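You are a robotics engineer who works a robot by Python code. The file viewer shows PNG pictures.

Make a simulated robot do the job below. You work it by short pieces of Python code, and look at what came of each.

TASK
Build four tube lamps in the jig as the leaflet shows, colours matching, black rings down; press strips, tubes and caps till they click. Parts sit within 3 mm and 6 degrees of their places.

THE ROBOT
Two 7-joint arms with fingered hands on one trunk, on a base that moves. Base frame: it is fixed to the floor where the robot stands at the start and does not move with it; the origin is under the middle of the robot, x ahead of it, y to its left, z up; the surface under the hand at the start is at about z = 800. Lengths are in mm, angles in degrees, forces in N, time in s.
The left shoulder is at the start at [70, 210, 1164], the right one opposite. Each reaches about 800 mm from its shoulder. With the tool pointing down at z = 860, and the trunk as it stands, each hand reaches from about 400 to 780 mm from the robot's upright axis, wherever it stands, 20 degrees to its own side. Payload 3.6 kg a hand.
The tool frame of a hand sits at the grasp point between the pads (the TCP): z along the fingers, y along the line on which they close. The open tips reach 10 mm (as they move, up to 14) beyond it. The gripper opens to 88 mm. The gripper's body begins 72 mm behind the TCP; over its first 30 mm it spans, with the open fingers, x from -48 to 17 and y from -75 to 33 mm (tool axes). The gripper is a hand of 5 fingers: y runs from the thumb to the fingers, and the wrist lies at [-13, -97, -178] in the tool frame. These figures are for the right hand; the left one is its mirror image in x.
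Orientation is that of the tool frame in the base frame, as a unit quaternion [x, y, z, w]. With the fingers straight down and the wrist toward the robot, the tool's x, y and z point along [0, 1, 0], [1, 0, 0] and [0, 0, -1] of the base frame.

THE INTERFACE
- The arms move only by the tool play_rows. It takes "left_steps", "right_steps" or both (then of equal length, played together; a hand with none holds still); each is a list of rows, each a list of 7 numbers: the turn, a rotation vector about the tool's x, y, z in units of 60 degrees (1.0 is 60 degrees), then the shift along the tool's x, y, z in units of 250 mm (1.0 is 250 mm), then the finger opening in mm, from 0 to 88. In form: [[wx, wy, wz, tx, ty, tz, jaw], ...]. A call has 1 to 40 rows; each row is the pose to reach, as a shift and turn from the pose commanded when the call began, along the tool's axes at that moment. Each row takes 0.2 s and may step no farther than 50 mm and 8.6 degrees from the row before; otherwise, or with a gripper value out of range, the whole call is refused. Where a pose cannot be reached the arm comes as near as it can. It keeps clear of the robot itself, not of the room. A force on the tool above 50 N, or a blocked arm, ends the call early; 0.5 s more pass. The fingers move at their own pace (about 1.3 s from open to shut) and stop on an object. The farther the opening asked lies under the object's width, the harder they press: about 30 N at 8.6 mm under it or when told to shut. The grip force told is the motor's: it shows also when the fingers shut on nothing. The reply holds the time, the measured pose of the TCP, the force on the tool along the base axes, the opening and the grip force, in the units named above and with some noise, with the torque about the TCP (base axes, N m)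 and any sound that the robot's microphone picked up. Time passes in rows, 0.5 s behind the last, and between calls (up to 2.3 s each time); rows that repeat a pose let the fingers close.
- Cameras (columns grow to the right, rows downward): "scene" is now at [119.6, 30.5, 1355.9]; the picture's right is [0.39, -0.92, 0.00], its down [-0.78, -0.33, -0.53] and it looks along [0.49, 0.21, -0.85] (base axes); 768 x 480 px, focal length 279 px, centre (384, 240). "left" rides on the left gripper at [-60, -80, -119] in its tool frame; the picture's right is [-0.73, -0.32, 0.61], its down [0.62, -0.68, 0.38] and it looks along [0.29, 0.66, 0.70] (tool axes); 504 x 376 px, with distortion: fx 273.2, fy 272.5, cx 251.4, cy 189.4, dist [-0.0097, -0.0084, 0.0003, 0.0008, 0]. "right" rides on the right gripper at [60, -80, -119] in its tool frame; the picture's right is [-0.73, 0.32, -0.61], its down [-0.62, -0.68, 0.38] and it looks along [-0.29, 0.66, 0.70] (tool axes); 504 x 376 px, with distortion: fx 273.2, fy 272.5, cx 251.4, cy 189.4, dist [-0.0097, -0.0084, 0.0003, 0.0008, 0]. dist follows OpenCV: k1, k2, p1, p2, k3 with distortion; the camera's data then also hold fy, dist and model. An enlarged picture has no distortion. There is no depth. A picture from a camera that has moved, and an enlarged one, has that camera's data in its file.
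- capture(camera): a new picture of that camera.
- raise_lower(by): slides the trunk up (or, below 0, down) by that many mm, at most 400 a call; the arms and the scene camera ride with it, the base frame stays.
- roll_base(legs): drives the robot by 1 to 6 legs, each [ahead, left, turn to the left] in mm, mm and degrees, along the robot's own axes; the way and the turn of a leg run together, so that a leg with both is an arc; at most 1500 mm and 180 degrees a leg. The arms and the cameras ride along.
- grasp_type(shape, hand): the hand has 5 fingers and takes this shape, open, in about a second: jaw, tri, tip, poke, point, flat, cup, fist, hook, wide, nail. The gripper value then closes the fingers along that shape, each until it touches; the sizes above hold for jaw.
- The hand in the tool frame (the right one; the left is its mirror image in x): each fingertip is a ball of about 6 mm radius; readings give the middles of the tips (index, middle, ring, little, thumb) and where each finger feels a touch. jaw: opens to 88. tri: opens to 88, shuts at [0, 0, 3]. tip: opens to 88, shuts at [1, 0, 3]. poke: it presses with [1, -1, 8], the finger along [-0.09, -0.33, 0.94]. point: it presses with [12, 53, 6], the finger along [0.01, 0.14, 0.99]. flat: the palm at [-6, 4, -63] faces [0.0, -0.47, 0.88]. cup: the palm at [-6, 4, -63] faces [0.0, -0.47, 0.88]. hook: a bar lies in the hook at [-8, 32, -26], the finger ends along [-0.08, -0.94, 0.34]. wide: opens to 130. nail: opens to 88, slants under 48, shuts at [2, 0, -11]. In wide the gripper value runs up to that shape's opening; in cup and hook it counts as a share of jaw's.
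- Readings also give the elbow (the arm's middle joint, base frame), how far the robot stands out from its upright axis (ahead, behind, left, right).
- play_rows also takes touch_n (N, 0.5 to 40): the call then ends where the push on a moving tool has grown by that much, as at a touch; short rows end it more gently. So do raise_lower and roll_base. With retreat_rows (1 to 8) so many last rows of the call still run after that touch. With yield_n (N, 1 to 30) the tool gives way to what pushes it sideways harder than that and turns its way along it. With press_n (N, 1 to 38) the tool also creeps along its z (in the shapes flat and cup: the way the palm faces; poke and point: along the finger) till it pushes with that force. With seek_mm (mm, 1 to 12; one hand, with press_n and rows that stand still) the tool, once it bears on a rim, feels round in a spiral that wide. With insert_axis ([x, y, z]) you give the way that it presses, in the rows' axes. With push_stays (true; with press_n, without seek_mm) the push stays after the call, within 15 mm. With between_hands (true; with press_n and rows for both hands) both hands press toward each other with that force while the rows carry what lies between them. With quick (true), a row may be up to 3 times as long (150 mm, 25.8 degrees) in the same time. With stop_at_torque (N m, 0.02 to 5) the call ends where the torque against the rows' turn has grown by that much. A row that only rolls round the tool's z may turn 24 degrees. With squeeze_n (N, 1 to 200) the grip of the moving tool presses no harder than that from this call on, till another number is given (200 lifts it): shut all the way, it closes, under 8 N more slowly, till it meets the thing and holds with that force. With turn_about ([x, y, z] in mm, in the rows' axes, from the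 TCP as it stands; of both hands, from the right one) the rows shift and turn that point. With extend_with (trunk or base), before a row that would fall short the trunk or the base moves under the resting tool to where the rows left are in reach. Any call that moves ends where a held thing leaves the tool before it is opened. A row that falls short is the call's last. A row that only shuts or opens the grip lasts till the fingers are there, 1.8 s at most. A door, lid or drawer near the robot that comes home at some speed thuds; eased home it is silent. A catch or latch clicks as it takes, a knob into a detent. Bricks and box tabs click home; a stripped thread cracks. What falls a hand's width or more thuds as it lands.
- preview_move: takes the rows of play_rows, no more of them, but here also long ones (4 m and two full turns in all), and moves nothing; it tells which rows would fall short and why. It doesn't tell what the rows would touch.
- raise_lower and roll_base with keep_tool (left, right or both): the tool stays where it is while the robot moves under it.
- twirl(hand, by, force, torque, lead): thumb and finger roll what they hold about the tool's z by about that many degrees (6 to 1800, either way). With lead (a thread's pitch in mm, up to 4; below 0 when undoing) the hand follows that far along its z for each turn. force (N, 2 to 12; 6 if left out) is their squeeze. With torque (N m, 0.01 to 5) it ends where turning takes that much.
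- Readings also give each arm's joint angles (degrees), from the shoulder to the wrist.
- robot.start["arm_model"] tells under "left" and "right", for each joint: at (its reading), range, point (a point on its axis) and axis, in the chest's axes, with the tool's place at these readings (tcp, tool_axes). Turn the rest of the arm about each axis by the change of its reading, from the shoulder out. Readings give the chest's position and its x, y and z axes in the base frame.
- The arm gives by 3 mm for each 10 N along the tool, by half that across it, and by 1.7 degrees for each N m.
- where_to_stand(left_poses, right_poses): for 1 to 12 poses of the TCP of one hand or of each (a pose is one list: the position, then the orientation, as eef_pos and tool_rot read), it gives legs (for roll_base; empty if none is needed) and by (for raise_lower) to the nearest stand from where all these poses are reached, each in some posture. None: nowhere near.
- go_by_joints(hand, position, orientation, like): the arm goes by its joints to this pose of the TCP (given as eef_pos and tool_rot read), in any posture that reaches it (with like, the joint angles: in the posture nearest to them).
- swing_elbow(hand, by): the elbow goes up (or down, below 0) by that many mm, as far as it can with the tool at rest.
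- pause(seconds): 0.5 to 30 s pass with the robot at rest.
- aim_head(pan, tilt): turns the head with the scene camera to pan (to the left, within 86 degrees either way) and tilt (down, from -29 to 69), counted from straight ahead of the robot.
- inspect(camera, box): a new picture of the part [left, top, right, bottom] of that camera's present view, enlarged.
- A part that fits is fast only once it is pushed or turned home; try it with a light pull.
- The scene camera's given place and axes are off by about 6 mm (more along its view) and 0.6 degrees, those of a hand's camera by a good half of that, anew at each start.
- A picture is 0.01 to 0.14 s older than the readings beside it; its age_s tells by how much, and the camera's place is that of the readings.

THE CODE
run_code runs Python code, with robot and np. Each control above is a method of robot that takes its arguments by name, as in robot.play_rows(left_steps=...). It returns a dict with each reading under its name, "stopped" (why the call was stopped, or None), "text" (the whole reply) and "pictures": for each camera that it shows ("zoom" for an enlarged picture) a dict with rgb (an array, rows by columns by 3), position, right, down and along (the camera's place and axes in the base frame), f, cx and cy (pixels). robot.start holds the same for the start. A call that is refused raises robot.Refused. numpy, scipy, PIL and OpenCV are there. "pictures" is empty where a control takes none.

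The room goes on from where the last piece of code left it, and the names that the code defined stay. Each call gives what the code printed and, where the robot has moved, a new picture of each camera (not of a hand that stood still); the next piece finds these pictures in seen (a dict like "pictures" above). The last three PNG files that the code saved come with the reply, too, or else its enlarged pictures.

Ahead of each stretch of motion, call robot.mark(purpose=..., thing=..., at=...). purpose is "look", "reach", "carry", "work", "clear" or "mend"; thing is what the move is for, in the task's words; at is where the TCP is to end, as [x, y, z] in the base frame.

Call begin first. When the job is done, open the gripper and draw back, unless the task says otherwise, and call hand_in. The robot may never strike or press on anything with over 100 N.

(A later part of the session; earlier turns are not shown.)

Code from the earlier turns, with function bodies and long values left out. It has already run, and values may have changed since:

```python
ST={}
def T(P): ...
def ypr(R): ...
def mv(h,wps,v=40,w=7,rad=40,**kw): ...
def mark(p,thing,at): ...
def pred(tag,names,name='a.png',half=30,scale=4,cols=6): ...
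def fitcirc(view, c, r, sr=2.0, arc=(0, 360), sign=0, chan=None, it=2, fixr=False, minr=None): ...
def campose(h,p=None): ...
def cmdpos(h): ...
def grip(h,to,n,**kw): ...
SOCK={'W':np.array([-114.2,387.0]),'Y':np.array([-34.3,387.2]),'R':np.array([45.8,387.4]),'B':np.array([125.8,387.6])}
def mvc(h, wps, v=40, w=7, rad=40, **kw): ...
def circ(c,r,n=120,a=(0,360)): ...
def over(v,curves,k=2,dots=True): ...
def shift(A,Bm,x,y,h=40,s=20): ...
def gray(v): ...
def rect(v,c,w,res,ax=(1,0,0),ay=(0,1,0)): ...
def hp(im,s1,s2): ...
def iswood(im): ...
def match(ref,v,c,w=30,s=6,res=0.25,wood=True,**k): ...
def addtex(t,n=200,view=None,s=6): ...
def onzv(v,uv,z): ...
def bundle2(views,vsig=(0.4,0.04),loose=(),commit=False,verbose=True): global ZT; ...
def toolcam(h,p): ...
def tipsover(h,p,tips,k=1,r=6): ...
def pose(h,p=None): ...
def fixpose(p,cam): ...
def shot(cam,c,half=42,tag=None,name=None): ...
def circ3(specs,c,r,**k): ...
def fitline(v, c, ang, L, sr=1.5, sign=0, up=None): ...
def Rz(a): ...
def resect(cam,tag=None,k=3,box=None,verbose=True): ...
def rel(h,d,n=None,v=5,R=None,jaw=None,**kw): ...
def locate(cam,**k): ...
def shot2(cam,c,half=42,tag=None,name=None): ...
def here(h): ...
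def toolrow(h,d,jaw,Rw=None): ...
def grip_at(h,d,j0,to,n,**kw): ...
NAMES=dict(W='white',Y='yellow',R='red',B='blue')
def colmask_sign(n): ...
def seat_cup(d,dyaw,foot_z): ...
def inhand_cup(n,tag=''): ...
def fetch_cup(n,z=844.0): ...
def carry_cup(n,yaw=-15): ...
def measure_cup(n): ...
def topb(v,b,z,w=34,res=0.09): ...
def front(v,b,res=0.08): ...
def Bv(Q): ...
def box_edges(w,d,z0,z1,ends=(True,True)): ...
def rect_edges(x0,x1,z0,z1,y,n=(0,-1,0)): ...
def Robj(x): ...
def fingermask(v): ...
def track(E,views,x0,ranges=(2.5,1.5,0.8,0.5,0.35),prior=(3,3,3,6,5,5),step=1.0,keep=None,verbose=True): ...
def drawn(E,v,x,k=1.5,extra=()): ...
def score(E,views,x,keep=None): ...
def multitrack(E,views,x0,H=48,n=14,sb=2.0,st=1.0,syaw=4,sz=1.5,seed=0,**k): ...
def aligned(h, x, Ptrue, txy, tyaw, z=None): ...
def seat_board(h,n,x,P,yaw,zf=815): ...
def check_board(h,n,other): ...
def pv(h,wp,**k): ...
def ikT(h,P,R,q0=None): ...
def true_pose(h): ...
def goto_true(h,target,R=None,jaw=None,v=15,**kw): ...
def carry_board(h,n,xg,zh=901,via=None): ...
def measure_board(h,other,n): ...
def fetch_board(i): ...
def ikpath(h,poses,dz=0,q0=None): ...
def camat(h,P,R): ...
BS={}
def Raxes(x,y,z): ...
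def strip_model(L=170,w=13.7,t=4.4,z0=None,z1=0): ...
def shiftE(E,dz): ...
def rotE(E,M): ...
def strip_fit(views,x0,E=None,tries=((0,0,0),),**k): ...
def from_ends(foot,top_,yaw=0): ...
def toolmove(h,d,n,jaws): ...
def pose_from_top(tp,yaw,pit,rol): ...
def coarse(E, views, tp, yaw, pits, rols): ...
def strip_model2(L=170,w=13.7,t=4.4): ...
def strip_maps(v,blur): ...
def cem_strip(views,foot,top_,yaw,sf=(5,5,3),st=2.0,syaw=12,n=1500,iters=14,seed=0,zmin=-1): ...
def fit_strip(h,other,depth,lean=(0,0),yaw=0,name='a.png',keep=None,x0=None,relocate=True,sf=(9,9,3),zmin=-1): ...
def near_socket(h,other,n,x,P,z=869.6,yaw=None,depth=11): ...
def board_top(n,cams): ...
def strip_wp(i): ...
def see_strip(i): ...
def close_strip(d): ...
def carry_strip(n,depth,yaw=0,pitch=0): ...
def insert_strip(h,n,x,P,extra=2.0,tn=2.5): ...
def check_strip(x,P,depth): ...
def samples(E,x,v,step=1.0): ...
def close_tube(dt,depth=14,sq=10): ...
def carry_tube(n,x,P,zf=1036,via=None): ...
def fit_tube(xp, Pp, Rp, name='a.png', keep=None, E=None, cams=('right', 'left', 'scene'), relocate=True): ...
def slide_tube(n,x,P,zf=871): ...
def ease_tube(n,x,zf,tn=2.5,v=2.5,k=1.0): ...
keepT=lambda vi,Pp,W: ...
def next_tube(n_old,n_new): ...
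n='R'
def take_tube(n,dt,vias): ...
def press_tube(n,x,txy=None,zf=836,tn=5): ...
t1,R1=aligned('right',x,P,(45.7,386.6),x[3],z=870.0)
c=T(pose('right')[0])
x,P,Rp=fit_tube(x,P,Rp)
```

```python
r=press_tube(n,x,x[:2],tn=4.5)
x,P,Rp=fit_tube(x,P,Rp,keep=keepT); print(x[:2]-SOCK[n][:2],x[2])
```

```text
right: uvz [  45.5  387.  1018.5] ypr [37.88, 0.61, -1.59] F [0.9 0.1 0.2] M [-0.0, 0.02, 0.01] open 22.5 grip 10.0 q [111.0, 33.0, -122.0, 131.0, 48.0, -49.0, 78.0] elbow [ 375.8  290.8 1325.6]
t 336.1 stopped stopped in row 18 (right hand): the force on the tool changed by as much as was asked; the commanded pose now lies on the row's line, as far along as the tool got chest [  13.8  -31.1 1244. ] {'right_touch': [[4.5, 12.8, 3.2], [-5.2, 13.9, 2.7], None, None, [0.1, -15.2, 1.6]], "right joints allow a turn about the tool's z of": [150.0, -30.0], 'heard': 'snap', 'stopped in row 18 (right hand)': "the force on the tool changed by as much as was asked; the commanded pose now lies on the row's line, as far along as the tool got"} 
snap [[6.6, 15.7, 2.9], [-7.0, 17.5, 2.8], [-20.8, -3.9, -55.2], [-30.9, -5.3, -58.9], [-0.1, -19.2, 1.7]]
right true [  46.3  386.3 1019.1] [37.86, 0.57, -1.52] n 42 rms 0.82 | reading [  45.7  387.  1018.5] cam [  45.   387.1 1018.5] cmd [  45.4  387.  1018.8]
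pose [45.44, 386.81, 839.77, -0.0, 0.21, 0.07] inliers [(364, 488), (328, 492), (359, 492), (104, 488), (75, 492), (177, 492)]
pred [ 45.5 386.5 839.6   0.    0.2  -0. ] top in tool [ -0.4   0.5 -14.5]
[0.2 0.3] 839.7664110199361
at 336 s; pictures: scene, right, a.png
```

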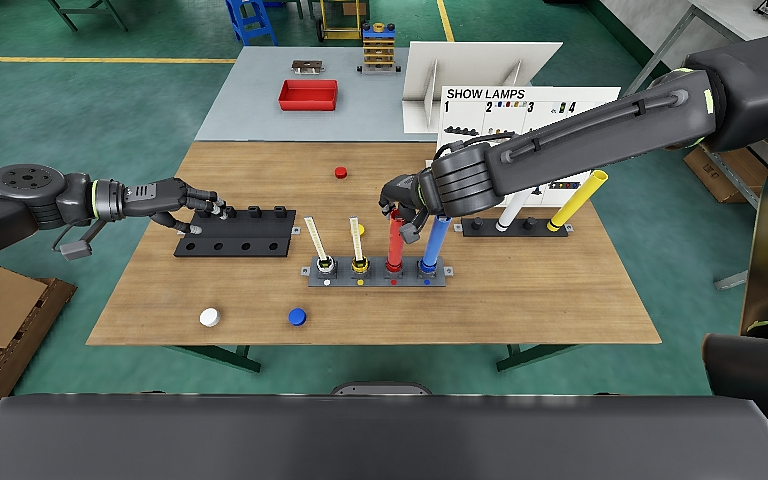

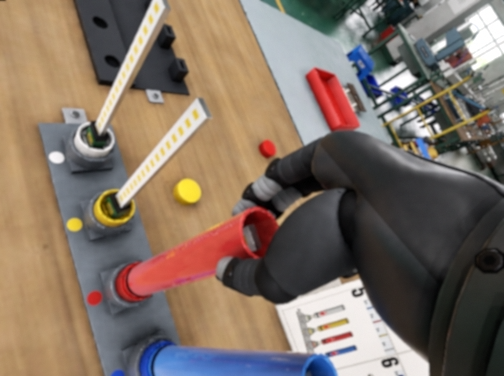

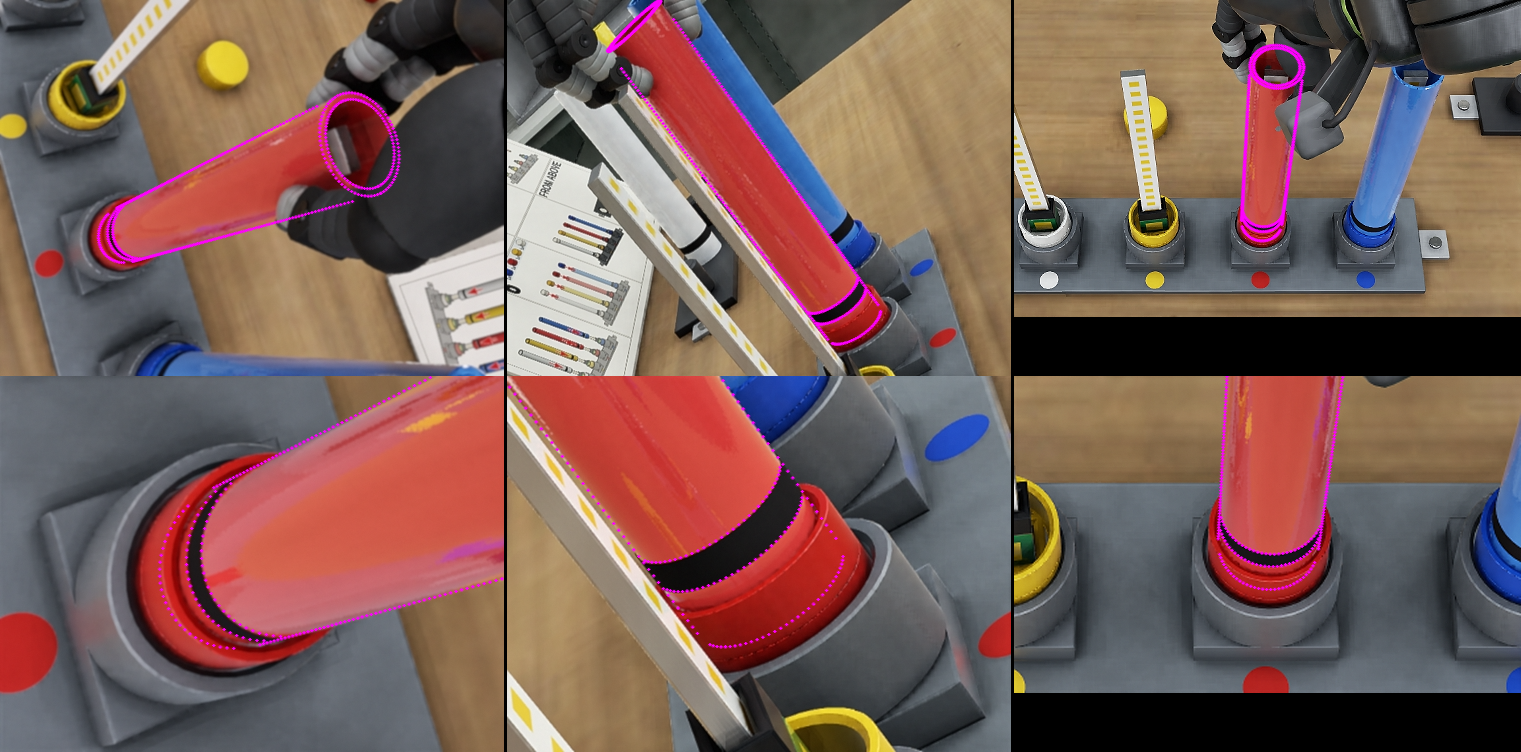

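```python
dt=next_tube('R','Y'); n='Y'
```

```text
right: uvz [  45.5  386.8 1018.6] ypr [37.87, 0.61, -1.6] F [-0.3  0.5 -0.4] M [0.05, -0.0, 0.03] open 46.8 grip 0.1 q [111.0, 33.0, -122.0, 131.0, 48.0, -49.0, 78.0] elbow [ 375.8  290.8 1325.6]
t 338.1 stopped None chest [  13.9  -31.2 1244.1] {"right joints allow a turn about the tool's z of": [150.0, -30.0]} 
25
every row is in reach
right fingertips at the last pose, as 
right: uvz [479.9 516.2 988.5] ypr [38.21, -0.02, 0.12] F [-0.1 -1.3  0.4] M [0.0, -0.02, 0.0] open 47.0 grip 0.1 q [97.0, 69.0, -116.0, 68.0, 133.0, -48.0, -58.0] elbow [ 502.4  168.2 1246.9]
t 344.2 stopped None chest [  14.6  -31.2 1245.2] {"right joints allow a turn about the tool's z of": [30.0, -30.0]} 
right true [480.1 516.4 988.8] [38.23, 0.01, 0.12] n 12 rms 0.47 | reading [480.  516.  988.6] cam [479.7 517.  988.1] cmd [479.5 517.  989. ]
pose [480.19, 516.36, 807.72, 0.0, -0.07, 0.01] inliers [(277, 359), (318, 368)]
top [ 480.   516.3 1001.5] in tool [  0.2   0.  -12.7] [[8.3, 29.3, 3.3], [-6.9, 30.0, 3.4], [-20.8, -5.8, -46.7], [-31.3, -7.2, -51.6], [0.4, -31.5, 3.4]]
at 344 s; pictures: scene, right, a.png
```

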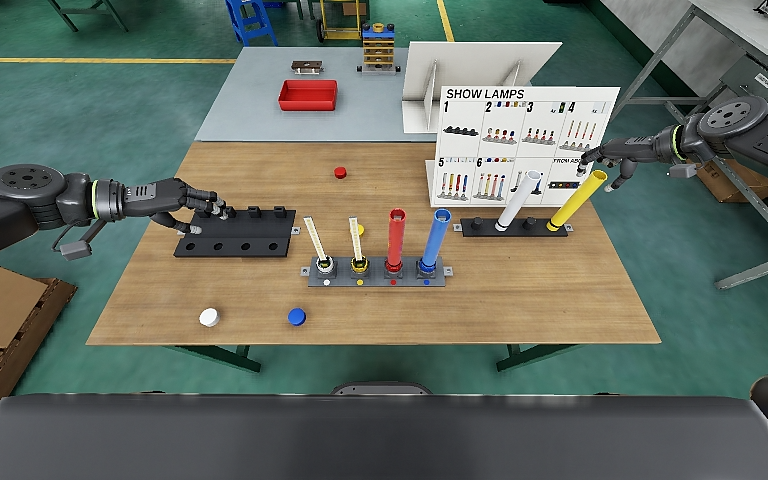

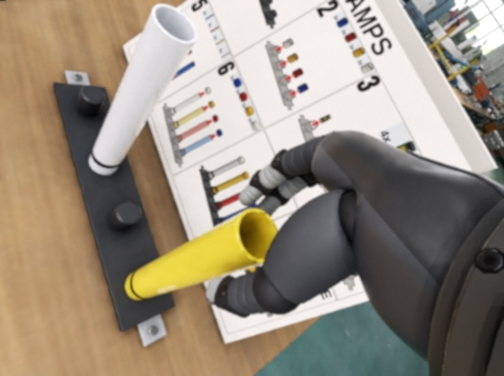

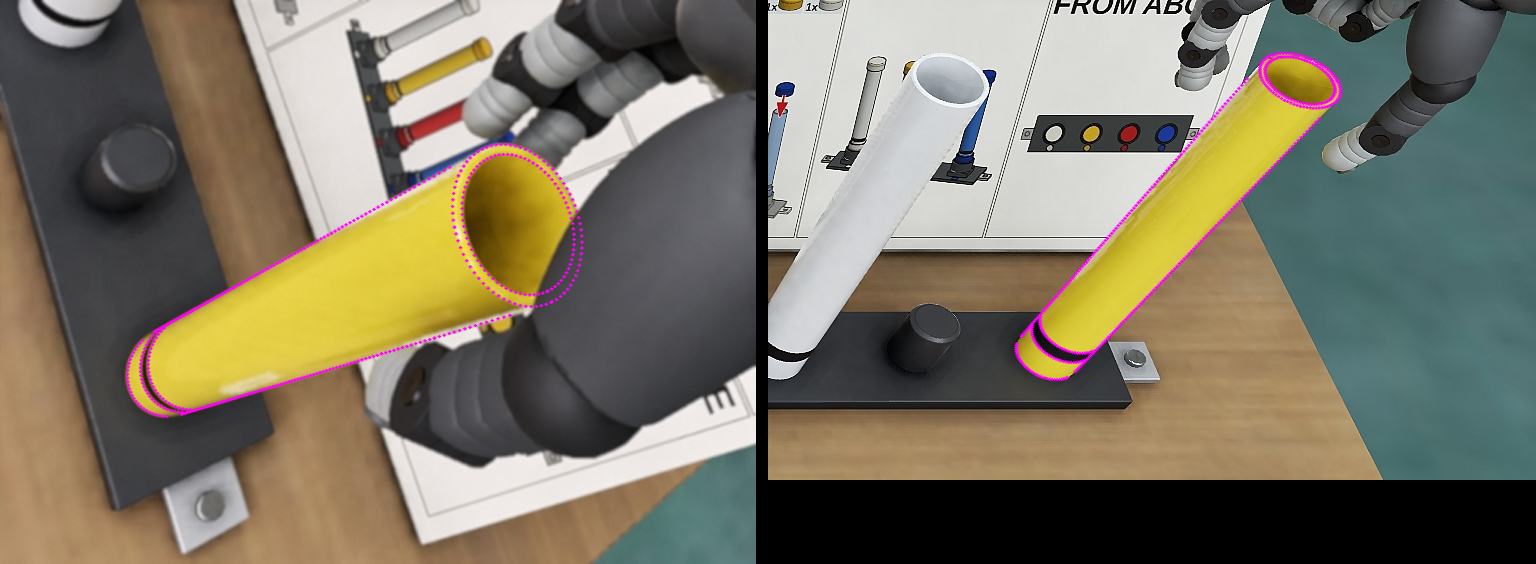

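```python
x,P,Rp=take_tube('Y',dt,[(447,480,1125),(300,450,1232),(50,428,1234)]); print(x[:2]-SOCK[n][:2],x[2])
```

```text
[-0.2 -0.4  1.3]
right: uvz [479.3 516.7 986.7] ypr [38.17, 0.02, 0.1] F [ 0.2 -0.1  0.2] M [0.03, 0.01, -0.05] open 24.7 grip 7.6 q [97.0, 69.0, -116.0, 68.0, 133.0, -48.0, -59.0] elbow [ 503.   169.4 1252.1]
t 346.2 stopped None chest [  14.6  -31.1 1245.2] {'left_mean force': [-0.14, -0.11, 0.02], 'right_mean force': [0.06, -0.1, 0.0], 'right_touch': [[5.5, 15.1, 3.3], [-4.9, 14.3, 2.3], None, None, [0.4, -13.7, 2.0]], "right joints allow a turn about the tool's z of": [30.0, -30.0]} 
[[7.5, 17.9, 3.8], [-7.2, 18.3, 2.9], [-21.0, -5.7, -49.2], [-30.0, -7.9, -54.1], [0.1, -17.4, 2.0]] [[5.5, 15.1, 3.3], [-4.9, 14.3, 2.3], None, None, [0.4, -13.7, 2.0]]
right true [480.1 516.6 987.9] [38.2, 0.01, 0.12] n 13 rms 0.46 | reading [478.9 516.7 986.6] cam [480.5 517.  986.8] cmd [480.  516.9 987.1]
33
every row is in reach
right fingertips at the last pose, as 
right: uvz [ -36.8  388.7 1213.7] ypr [38.12, -0.36, 0.22] F [-0.7 -0.1 -0.2] M [0.02, 0.01, 0.02] open 23.0 grip 9.7 q [135.0, 21.0, -108.0, 114.0, 98.0, -51.0, 57.0] elbow [ 312.7  250.2 1446.5]
t 354.2 stopped None chest [  12.9  -31.  1246.1] {'right_touch': [[4.5, 14.1, 3.2], [-5.9, 13.7, 3.0], None, None, [-0.3, -13.8, 1.9]], "right joints allow a turn about the tool's z of": [90.0, -100.0]} 
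[[7.2, 16.8, 3.1], [-7.3, 17.8, 2.5], [-20.8, -4.2, -54.9], [-30.4, -4.6, -58.6], [0.1, -17.4, 2.0]]
right true [ -36.5  388.4 1213.7] [38.14, -0.35, 0.21] n 86 rms 0.81 | reading [ -36.8  388.7 1213.8] cam [ -37.   388.8 1213.6] cmd [ -36.4  388.  1214.1]
pose [-32.13, 388.16, 1033.45, -0.0, -1.66, -0.41] inliers [(397, 537), (145, 400), (286, 546), (167, 537), (115, 400), (150, 546)]
pred [ -35.9  387.1 1033.4    0.    -0.2   -0.3] top in tool [  0.3   1.5 -13.5]
[2.6 1.7] 1033.4462394369064
at 354 s; pictures: scene, right, a.png
```

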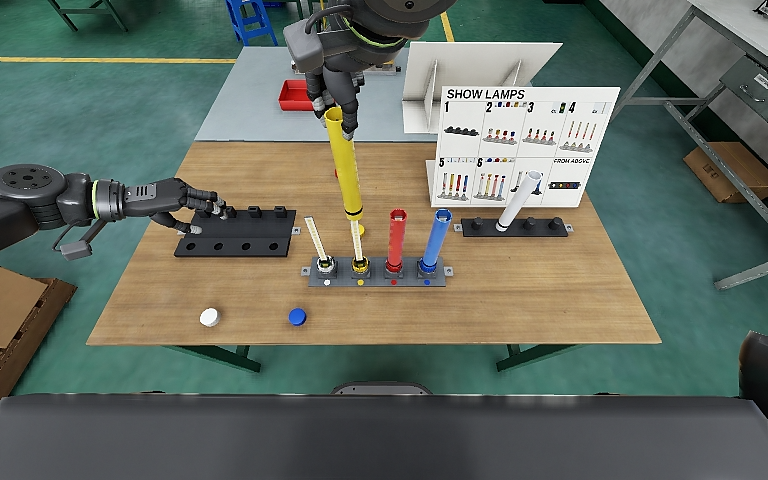

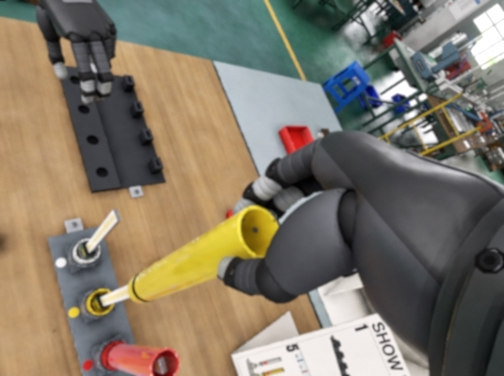

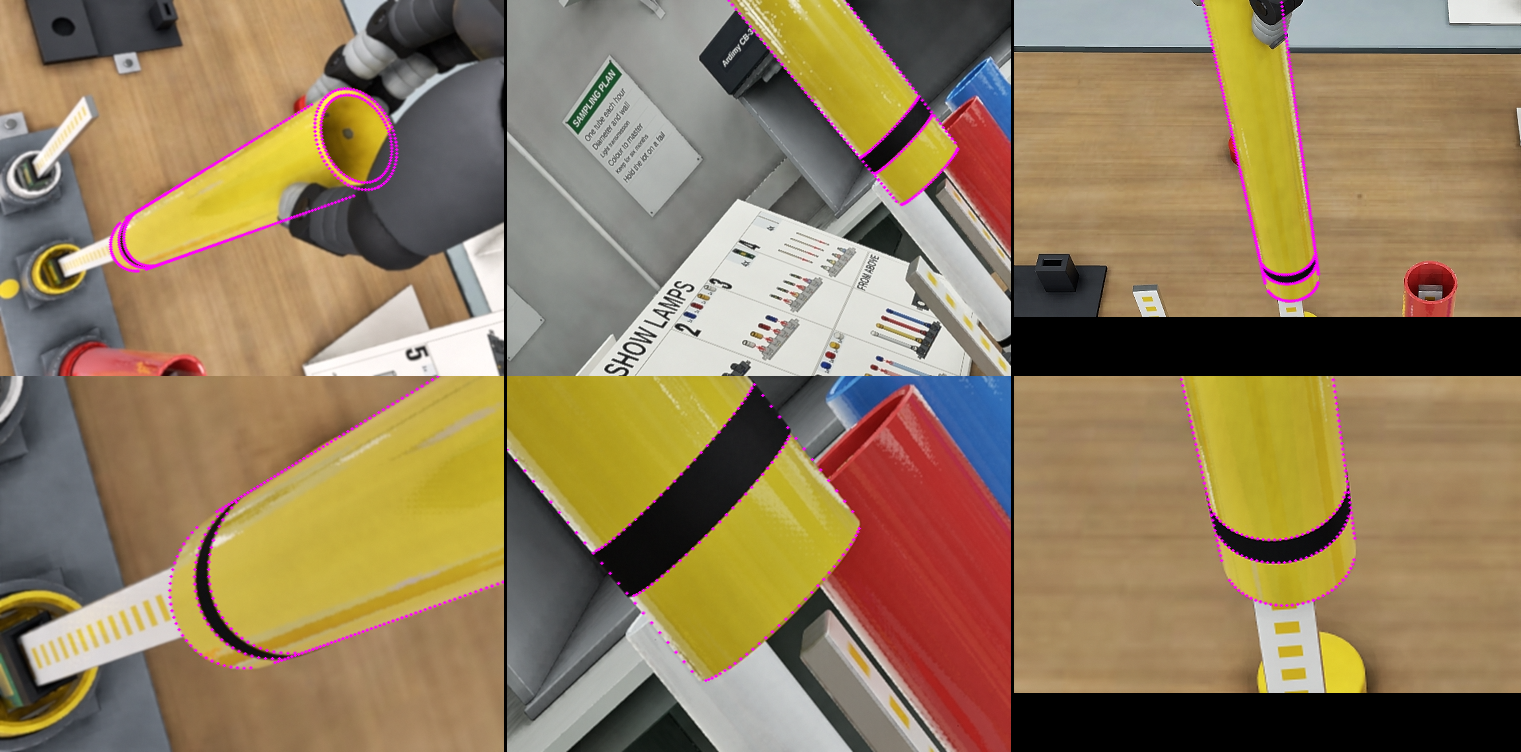

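```python
slide_tube(n,x,P,zf=870.5)
x,P,Rp=fit_tube(x,P,Rp); print(x[:2]-SOCK[n][:2],x[:2]-BS[n][0][:2],x[2])
```

```text
21
right: uvz [ -32.6  384.6 1051.7] ypr [38.11, 0.93, 1.08] F [0.6 1.4 0.4] M [0.02, 0.02, 0.0] open 25.1 grip 10.1 q [118.0, 18.0, -120.0, 124.0, 58.0, -45.0, 86.0] elbow [ 297.   304.3 1371.4]
t 358.9 stopped None chest [  14.4  -30.8 1243.6] {'right_touch': [[6.2, 13.5, 2.2], [-5.3, 14.4, 2.9], None, None, [-0.3, -14.1, 2.2]], "right joints allow a turn about the tool's z of": [110.0, -30.0]} 
[[8.4, 17.5, 3.2], [-7.4, 17.8, 3.4], [-20.8, -4.2, -54.9], [-30.4, -4.6, -58.6], [0.1, -17.4, 2.0]]
right true [ -32.4  385.4 1051.9] [38.13, 0.88, 1.13] n 63 rms 0.69 | reading [ -32.7  384.1 1052. ] cam [ -32.5  386.  1051. ] cmd [ -33.7  385.5 1051.4]
pose [-37.44, 380.53, 872.05, -0.0, 1.28, -1.73] inliers [(406, 537), (279, 400), (365, 546), (143, 537), (165, 400), (230, 546)]
pred [-32.6 386.4 871.6   0.   -0.2  -0. ] top in tool [  0.3   1.4 -13.8]
[-2.7 -5.9] [-2.6 -6. ] 872.0485676732911
at 359 s; pictures: scene, right, a.png
```

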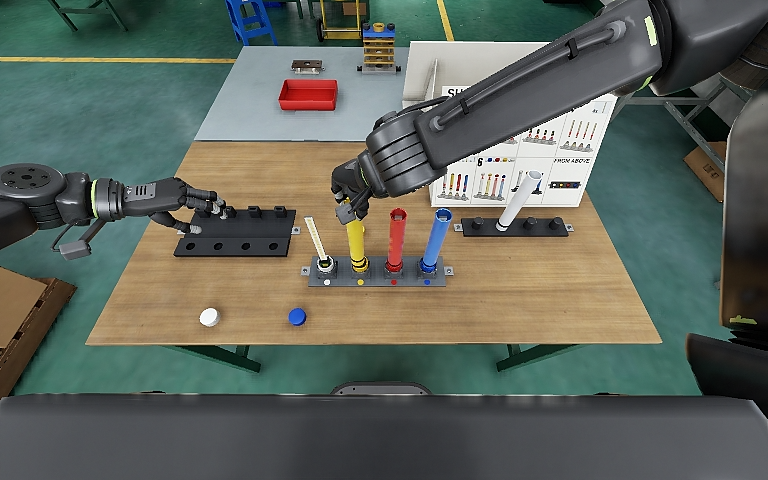

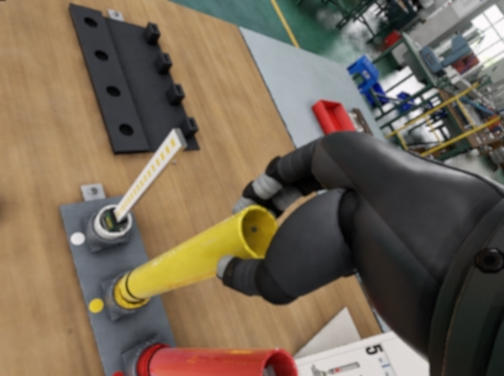

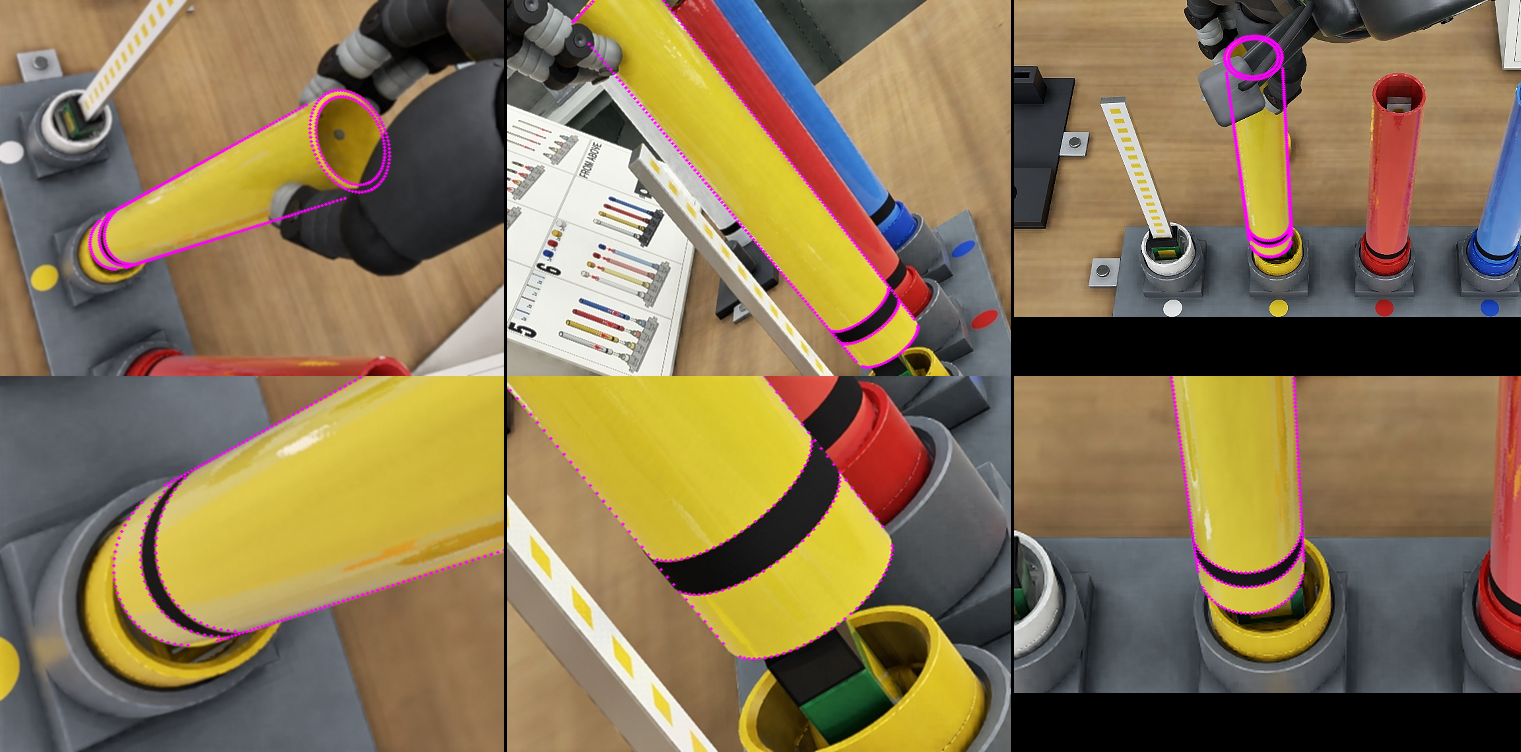

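```python
def recentre(n,x,P,z=869.6,txy=None):
    txy=SOCK[n][:2] if txy is None else txy
    t1,R1=aligned('right',x,P,txy,x[3],z=z); c=T(pose('right')[0]); print(t1-c,ypr(R1))
    mv('right',[(t1,R1)],v=1.5,w=0.8)
recentre(n,x,P)
x,P,Rp=fit_tube(x,P,Rp); print(x[:2]-SOCK[n][:2],x[2],ST['right_fingertips'])
```

```text
[-1.3  0.5 -2.3] [38.1  1.5 -1. ]
right: uvz [ -34.8  386.3 1049.2] ypr [38.17, 1.51, -0.8] F [ 0.5 -0.6 -0.3] M [-0.01, -0.02, -0.02] open 24.8 grip 10.5 q [118.0, 16.0, -120.0, 123.0, 56.0, -47.0, 87.0] elbow [ 289.8  307.2 1372.9]
t 360.4 stopped None chest [  14.3  -30.9 1243.6] {'right_touch': [[6.1, 14.2, 2.6], [-4.5, 13.8, 2.9], None, None, [1.0, -13.9, 2.2]], "right joints allow a turn about the tool's z of": [100.0, -30.0]} 
right true [ -35.   386.4 1049.6] [38.16, 1.46, -0.8] n 52 rms 0.78 | reading [ -34.9  386.5 1049.1] cam [ -34.4  385.7 1049.6] cmd [ -35.3  386.1 1049. ]
pose [-39.68, 384.14, 869.57, -0.0, 1.18, -0.94] inliers [(406, 540), (261, 400), (381, 546), (161, 540), (160, 400), (221, 546)]
pred [-36.4 386.7 869.6   0.    0.1  -0.1] top in tool [ -0.2   1.5 -13.6]
[-4.9 -2.3] 869.568382157176 [[8.4, 17.5, 3.2], [-7.4, 17.8, 3.4], [-20.8, -4.2, -54.9], [-30.4, -4.6, -58.6], [0.1, -17.4, 2.0]]
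at 360 s; pictures: scene, a.png
```

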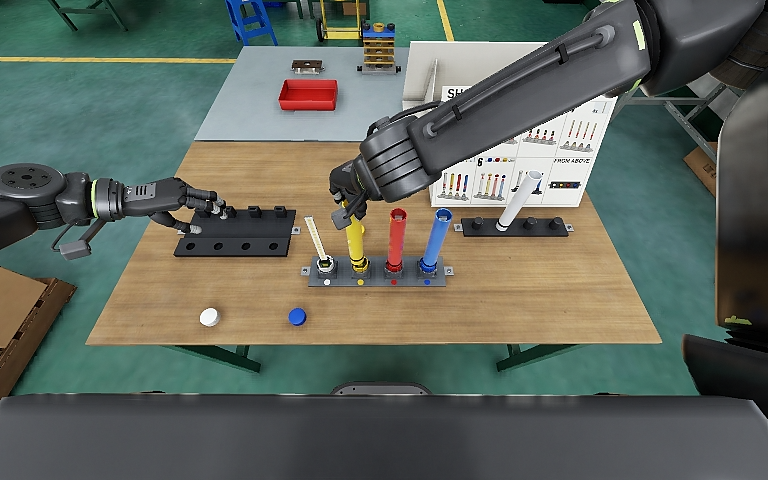

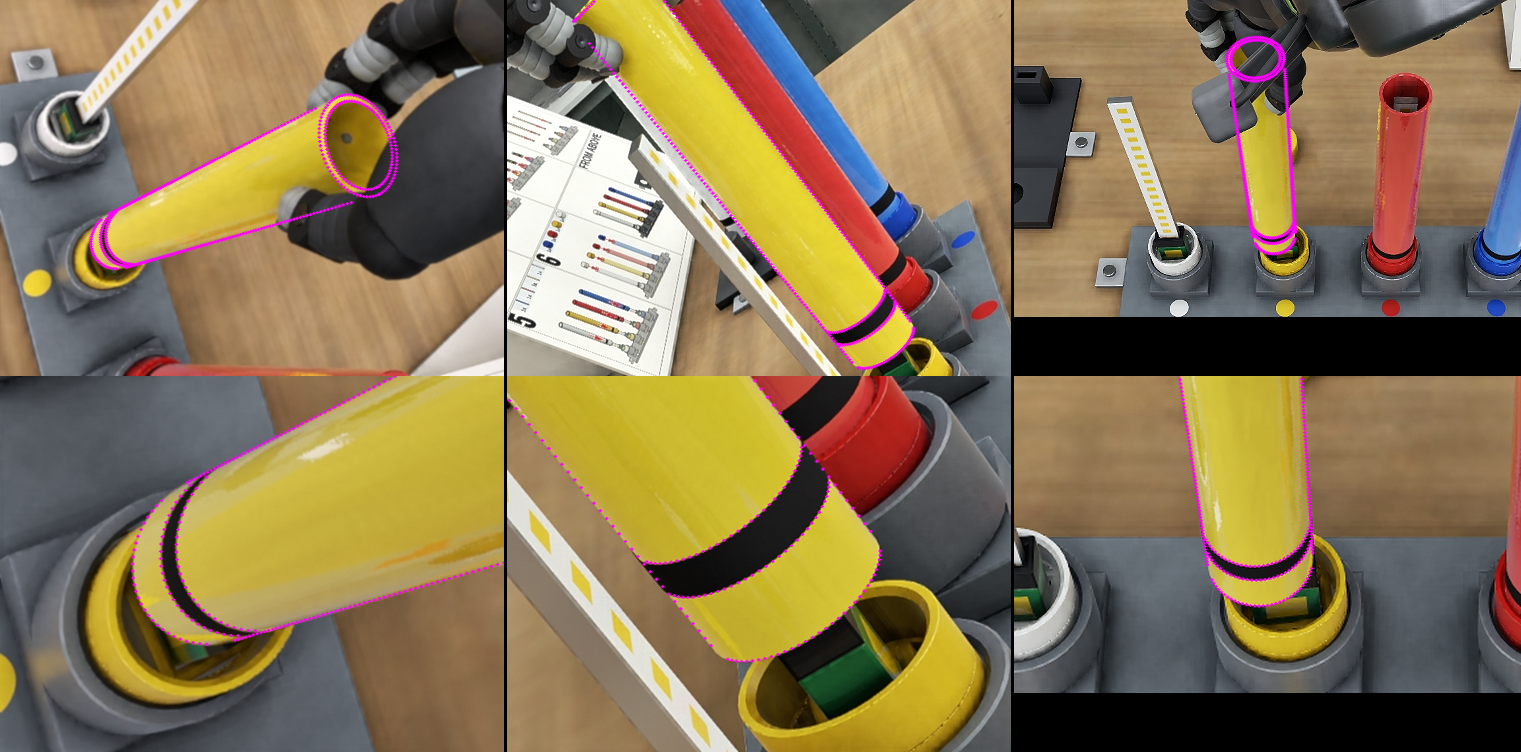

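```python
recentre(n,x,P,z=869.4)
x,P,Rp=fit_tube(x,P,Rp); print(x[:2]-SOCK[n][:2],x[2],ST['right_fingertips'])
```

```text
[ 1.2 -0.7 -0.1] [38.2  1.5 -2.3]
right: uvz [ -35.1  385.2 1048.9] ypr [38.24, 1.56, -2.22] F [-0.3  0.5 -0.6] M [0.01, 0.02, -0.03] open 24.8 grip 10.2 q [118.0, 16.0, -120.0, 124.0, 56.0, -48.0, 87.0] elbow [ 287.   309.4 1374.3]
t 361.4 stopped None chest [  14.4  -30.9 1243.6] {'right_touch': [[5.7, 14.0, 3.0], [-5.1, 13.9, 2.9], None, None, [0.3, -14.0, 1.9]], "right joints allow a turn about the tool's z of": [100.0, -30.0]} 
right true [ -33.8  385.5 1049.1] [38.23, 1.61, -2.1] n 63 rms 0.79 | reading [ -35.4  385.5 1048.9] cam [ -34.   384.3 1048.9] cmd [ -33.9  385.2 1049. ]
pose [-35.97, 385.76, 869.07, -0.0, 0.37, -0.11] inliers [(428, 540), (307, 549), (395, 546), (164, 540), (146, 549), (217, 546)]
pred [-35.6 386.1 869.    0.    0.2  -0. ] top in tool [ -0.2   1.4 -13.7]
[-1.2 -0.7] 869.0671623838562 [[8.4, 17.5, 3.2], [-7.4, 17.8, 3.4], [-20.8, -4.2, -54.9], [-30.4, -4.6, -58.6], [0.1, -17.4, 2.0]]
at 361 s; pictures: scene, a.png
```

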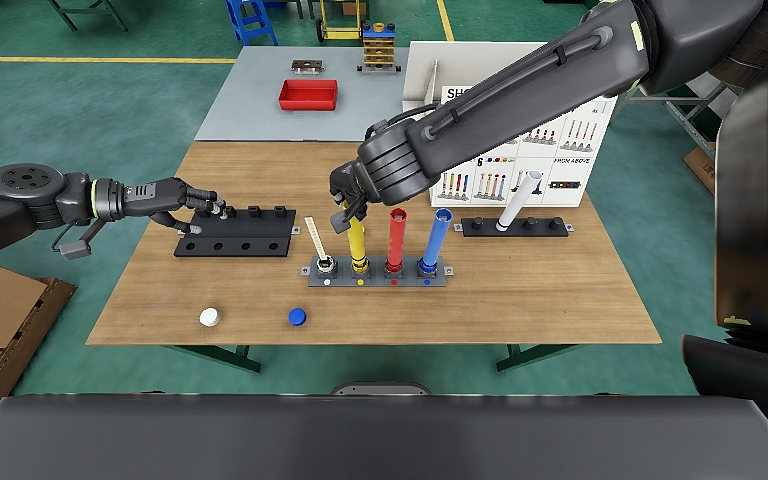

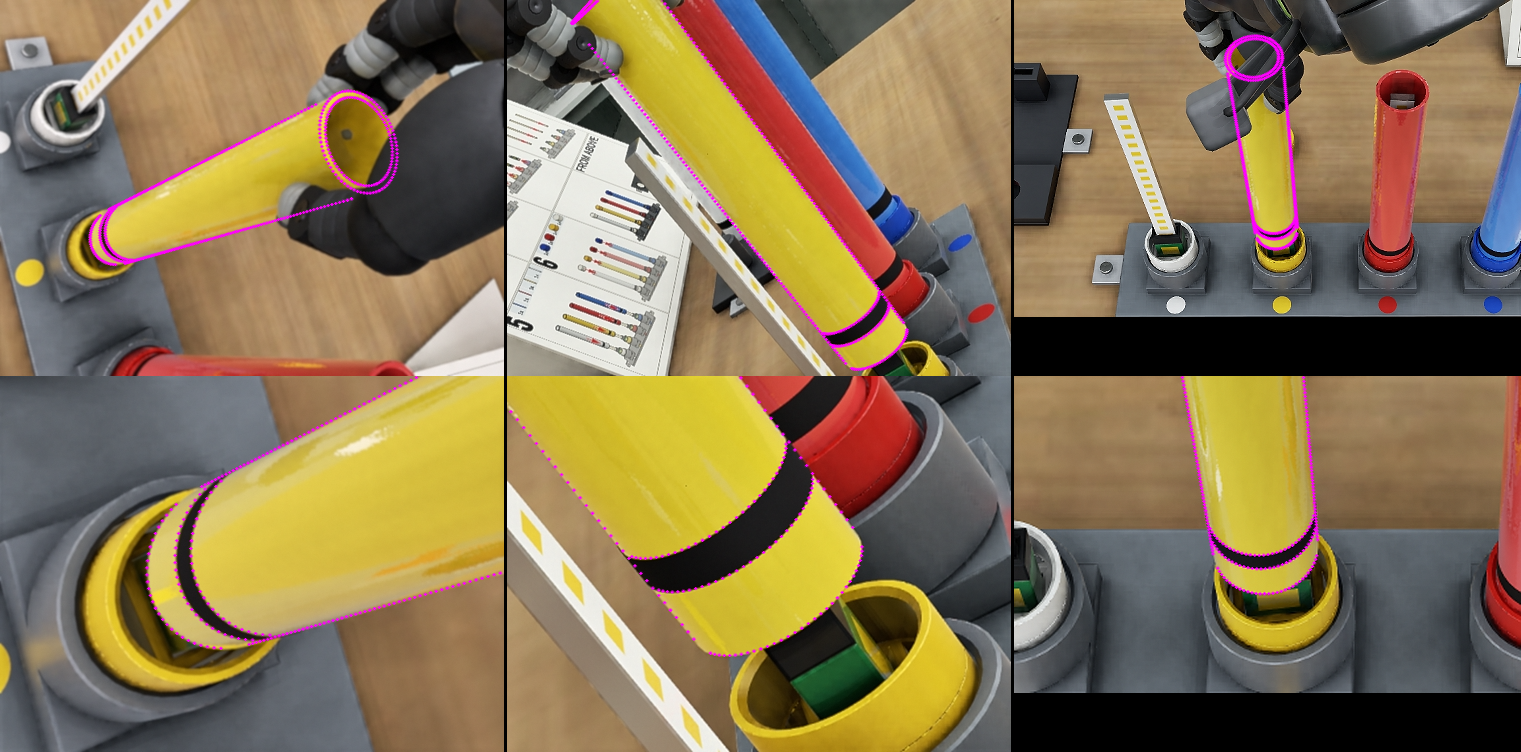

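```python
def press_tube(n,x,txy=None,zf=836,tn=4.5):
    txy=SOCK[n][:2] if txy is None else np.array(txy); c=here('right'); d=np.r_[txy-x[:2],0]
    mark('work',NAMES[n]+' tube',[*txy,c[2]+839.8-x[2]])
    r=mvc('right',[(c+d,),(c+d+[0,0,zf-x[2]],)],v=[1.0,2.3],w=1,rad=0.3,touch_n=tn)
    print(r.get('heard'),ST['right_fingertips']); return r
r=press_tube(n,x)
x,P,Rp=fit_tube(x,P,Rp,keep=keepT); print(x[:2]-SOCK[n][:2],x[2])
```

```text
right: uvz [ -33.   386.9 1019.2] ypr [38.2, 1.6, -2.19] F [ 0.4 -0.2  0.5] M [-0.02, 0.02, -0.01] open 23.9 grip 10.7 q [114.0, 15.0, -122.0, 123.0, 49.0, -49.0, 90.0] elbow [ 283.7  318.3 1352.2]
t 365.7 stopped stopped in row 19 (right hand): the force on the tool changed by as much as was asked; the commanded pose now lies on the row's line, as far along as the tool got chest [  13.5  -31.6 1244.8] {'right_touch': [[4.6, 14.7, 2.6], [-5.1, 13.8, 3.0], None, None, [-0.1, -14.2, 2.1]], "right joints allow a turn about the tool's z of": [100.0, -40.0], 'heard': 'snap', 'stopped in row 19 (right hand)': "the force on the tool changed by as much as was asked; the commanded pose now lies on the row's line, as far along as the tool got"} 
snap [[6.9, 16.8, 2.9], [-7.4, 17.8, 3.4], [-20.8, -4.2, -54.9], [-30.4, -4.6, -58.6], [0.1, -17.4, 2.0]]
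right true [ -32.6  387.5 1019.9] [38.18, 1.6, -2.12] n 54 rms 0.73 | reading [ -32.9  386.5 1019. ] cam [ -33.4  388.2 1019.7] cmd [ -32.8  386.  1019.5]
pose [-34.2, 386.68, 839.79, 0.0, 0.38, -0.51] inliers [(360, 488), (283, 494), (364, 492), (144, 488), (104, 494), (178, 492)]
pred [-34.7 387.7 839.9   0.    0.4  -0.1] top in tool [ -0.8   1.3 -13.6]
[0.6 0.2] 839.7946200810317
at 366 s; pictures: scene, right, a.png
```

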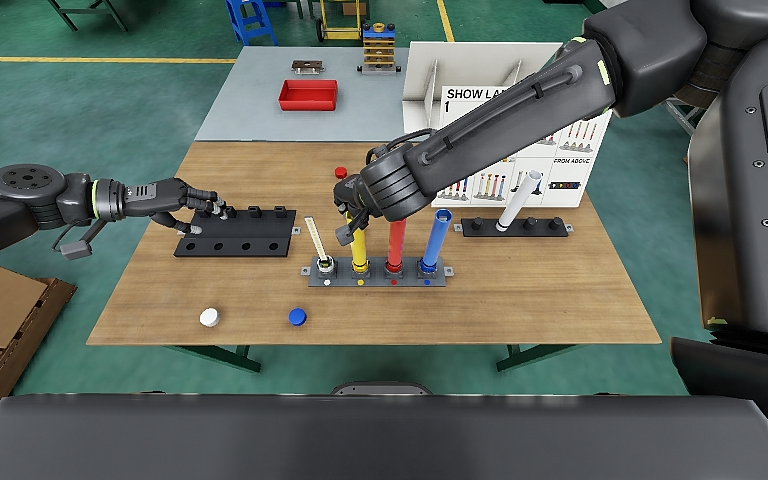

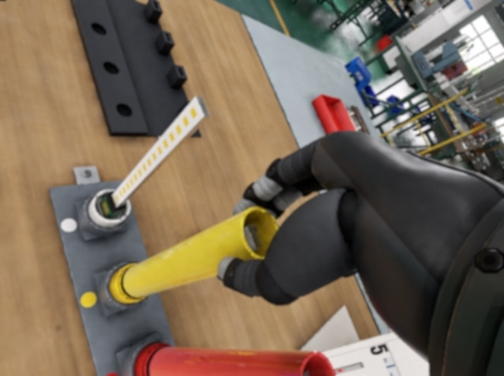

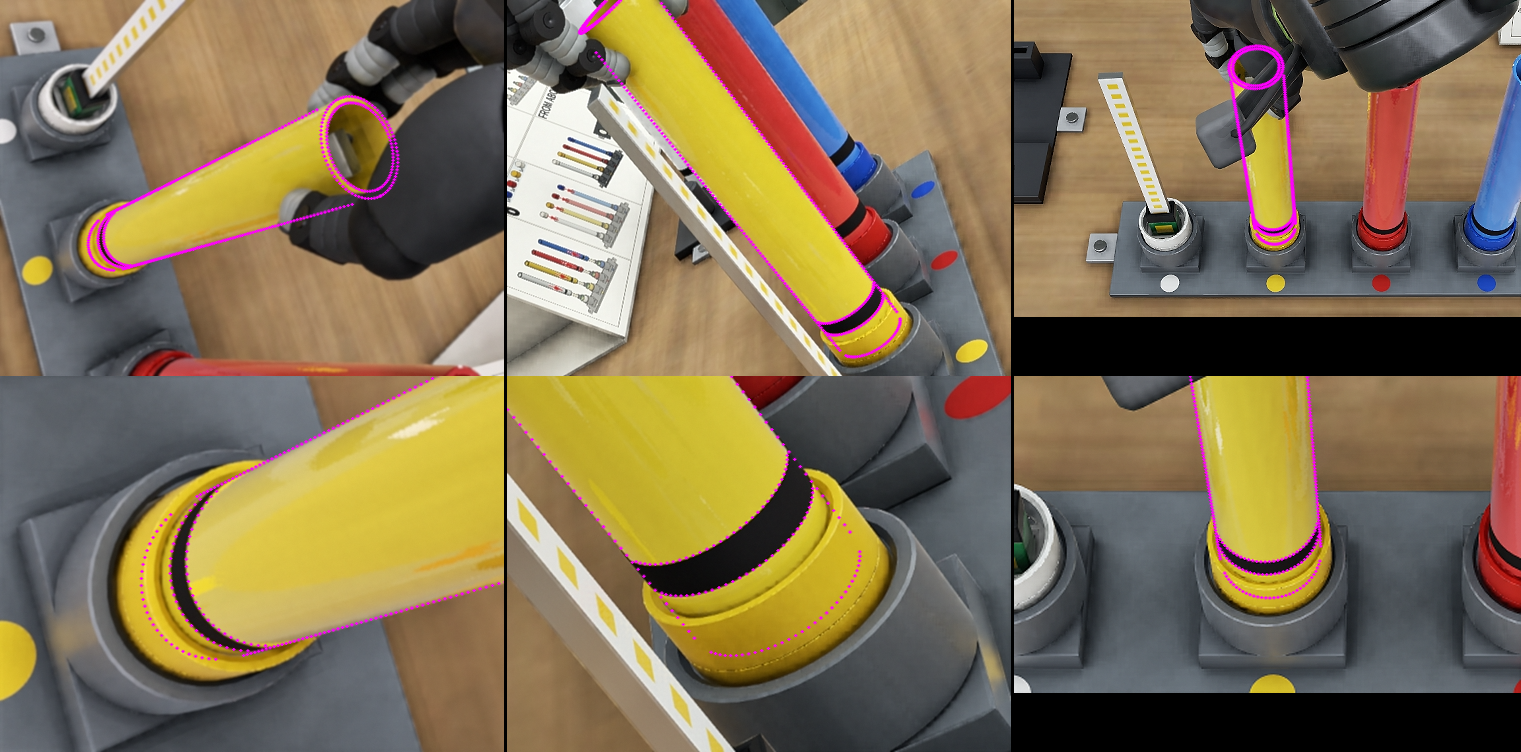

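```python
dt=next_tube('Y','W'); n='W'
```

```text
right: uvz [ -31.8  387.3 1019.7] ypr [38.22, 1.61, -2.24] F [ 0.   0.  -0.6] M [-0.04, -0.02, 0.0] open 47.3 grip 0.0 q [114.0, 15.0, -122.0, 123.0, 49.0, -49.0, 90.0] elbow [ 285.   319.4 1352. ]
t 368.0 stopped None chest [  13.5  -31.6 1244.9] {"right joints allow a turn about the tool's z of": [100.0, -40.0]} 
23
every row is in reach
right fingertips at the last pose, as 
right: uvz [339.5 517.  990.3] ypr [37.97, 0.25, -0.09] F [-0.3  0.  -0.4] M [-0.01, 0.02, 0.01] open 47.4 grip 0.0 q [103.0, 66.0, -120.0, 92.0, 109.0, -35.0, -23.0] elbow [ 494.   183.2 1262.6]
t 373.8 stopped None chest [  15.1  -30.8 1242.9] {"right joints allow a turn about the tool's z of": [10.0, -60.0]} 
right true [339.6 517.2 990.6] [37.99, 0.21, -0.03] n 48 rms 0.54 | reading [339.5 517.  990.3] cam [339.6 517.  990.4] cmd [339.7 516.1 990. ]
pose [340.21, 516.4, 807.51, 0.0, -0.03, 0.02] inliers [(256, 359), (313, 368)]
top [ 340.1  516.3 1001.3] in tool [  0.2  -0.9 -10.7] [[6.8, 30.8, 3.6], [-7.1, 30.5, 3.9], [-21.2, -7.0, -45.6], [-30.5, -7.3, -52.1], [-0.3, -30.8, 2.6]]
at 374 s; pictures: scene, right, a.png
```

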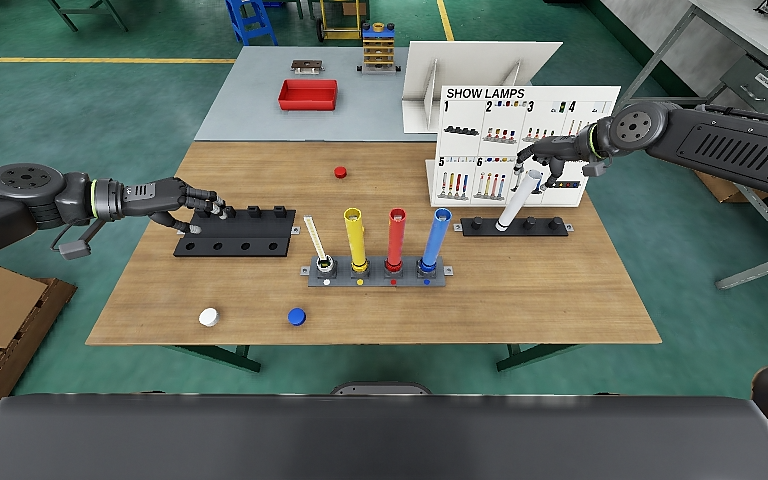

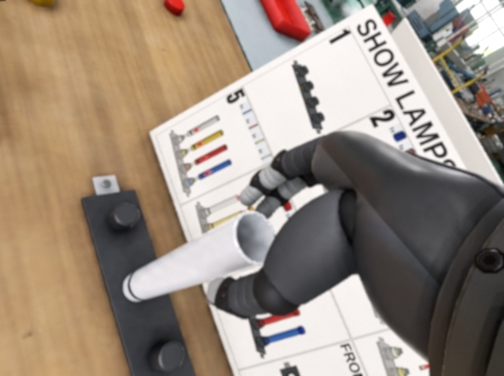

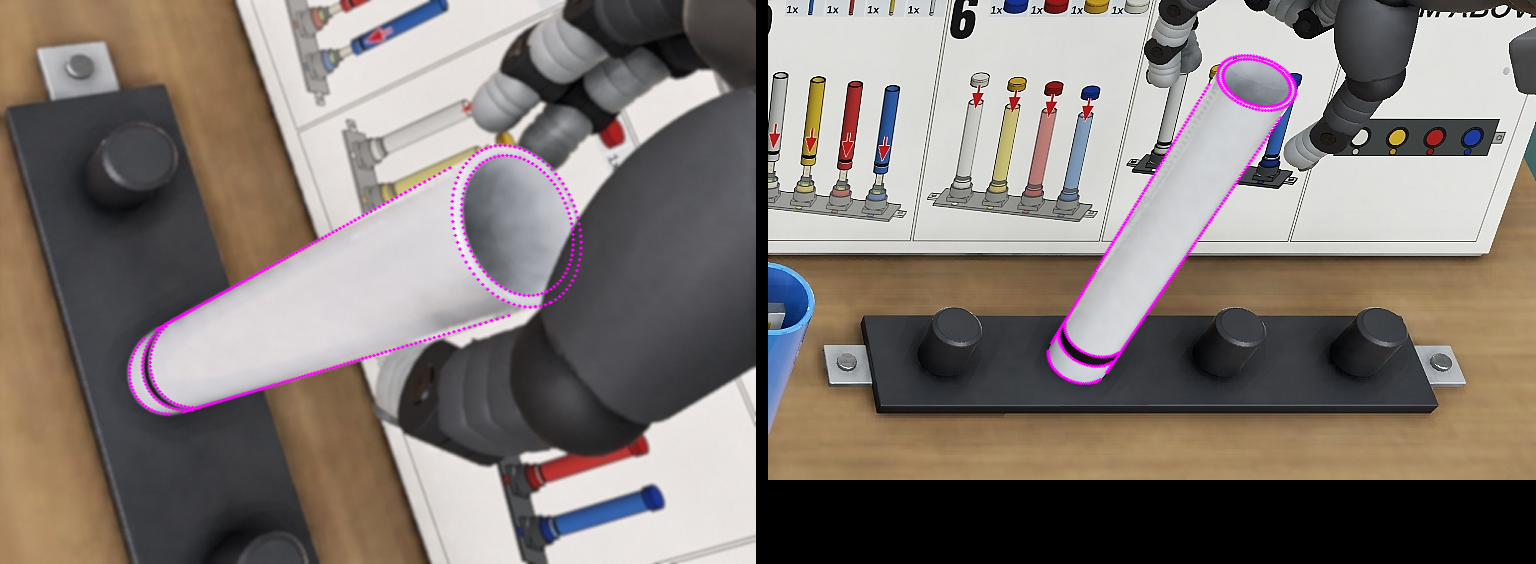

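```python
x,P,Rp=take_tube('W',dt,[(325,500,1125),(230,458,1232),(-30,428,1234)]); print(x[:2]-SOCK[n][:2],x[2])
```

```text
[ 0.3 -1.3  3.3]
right: uvz [340.4 516.  986.7] ypr [37.99, 0.25, -0.1] F [ 0.6  0.1 -0.4] M [0.0, 0.01, -0.02] open 24.2 grip 9.9 q [102.0, 66.0, -120.0, 92.0, 109.0, -35.0, -23.0] elbow [ 494.3  180.1 1259.5]
t 375.9 stopped None chest [  15.1  -30.8 1242.9] {'left_mean force': [0.06, 0.03, 0.01], 'right_mean force': [-0.16, -0.12, 0.34], 'right_touch': [[4.9, 14.7, 4.7], [-6.5, 14.8, 2.7], None, None, [1.3, -13.3, 2.0]], "right joints allow a turn about the tool's z of": [10.0, -60.0]} 
[[7.0, 17.9, 3.6], [-8.3, 17.0, 3.3], [-21.4, -5.1, -48.8], [-29.4, -7.6, -54.4], [-0.6, -16.6, 2.4]] [[4.9, 14.7, 4.7], [-6.5, 14.8, 2.7], None, None, [1.3, -13.3, 2.0]]
right true [340.  516.4 987.1] [38.01, 0.2, -0.03] n 46 rms 0.58 | reading [340.8 515.9 986.5] cam [339.4 516.3 987.4] cmd [340.2 514.9 987. ]
32
every row is in reach
right fingertips at the last pose, as 
right: uvz [-115.8  387.2 1212.7] ypr [37.98, 0.24, -0.11] F [ 0.5 -0.3 -1.2] M [-0.02, -0.0, 0.01] open 24.2 grip 10.0 q [134.0, 7.0, -106.0, 104.0, 98.0, -51.0, 62.0] elbow [ 239.5  261.3 1453.7]
t 383.6 stopped None chest [  13.1  -32.8 1244.4] {'right_touch': [[5.0, 13.8, 2.2], [-5.0, 13.7, 2.7], None, None, [1.9, -13.4, 2.3]], "right joints allow a turn about the tool's z of": [60.0, -90.0]} 
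[[6.9, 16.7, 3.0], [-7.4, 18.3, 3.5], [-21.0, -3.9, -55.0], [-30.3, -4.4, -59.0], [0.2, -17.2, 1.6]]
right true [-114.5  386.7 1212.8] [37.99, 0.19, -0.07] n 81 rms 0.76 | reading [-115.8  387.2 1212.6] cam [-115.6  387.2 1213.2] cmd [-114.7  386.5 1213. ]
pose [-113.37, 387.72, 1034.21, -0.0, -0.59, 0.09] inliers [(391, 537), (183, 396), (308, 546), (75, 537), (96, 396), (151, 546)]
pred [-114.3  386.7 1033.3    0.    -0.     0. ] top in tool [  0.3   1.1 -15.2]
[1.3 1.2] 1034.2074169261268
at 384 s; pictures: scene, right, a.png
```

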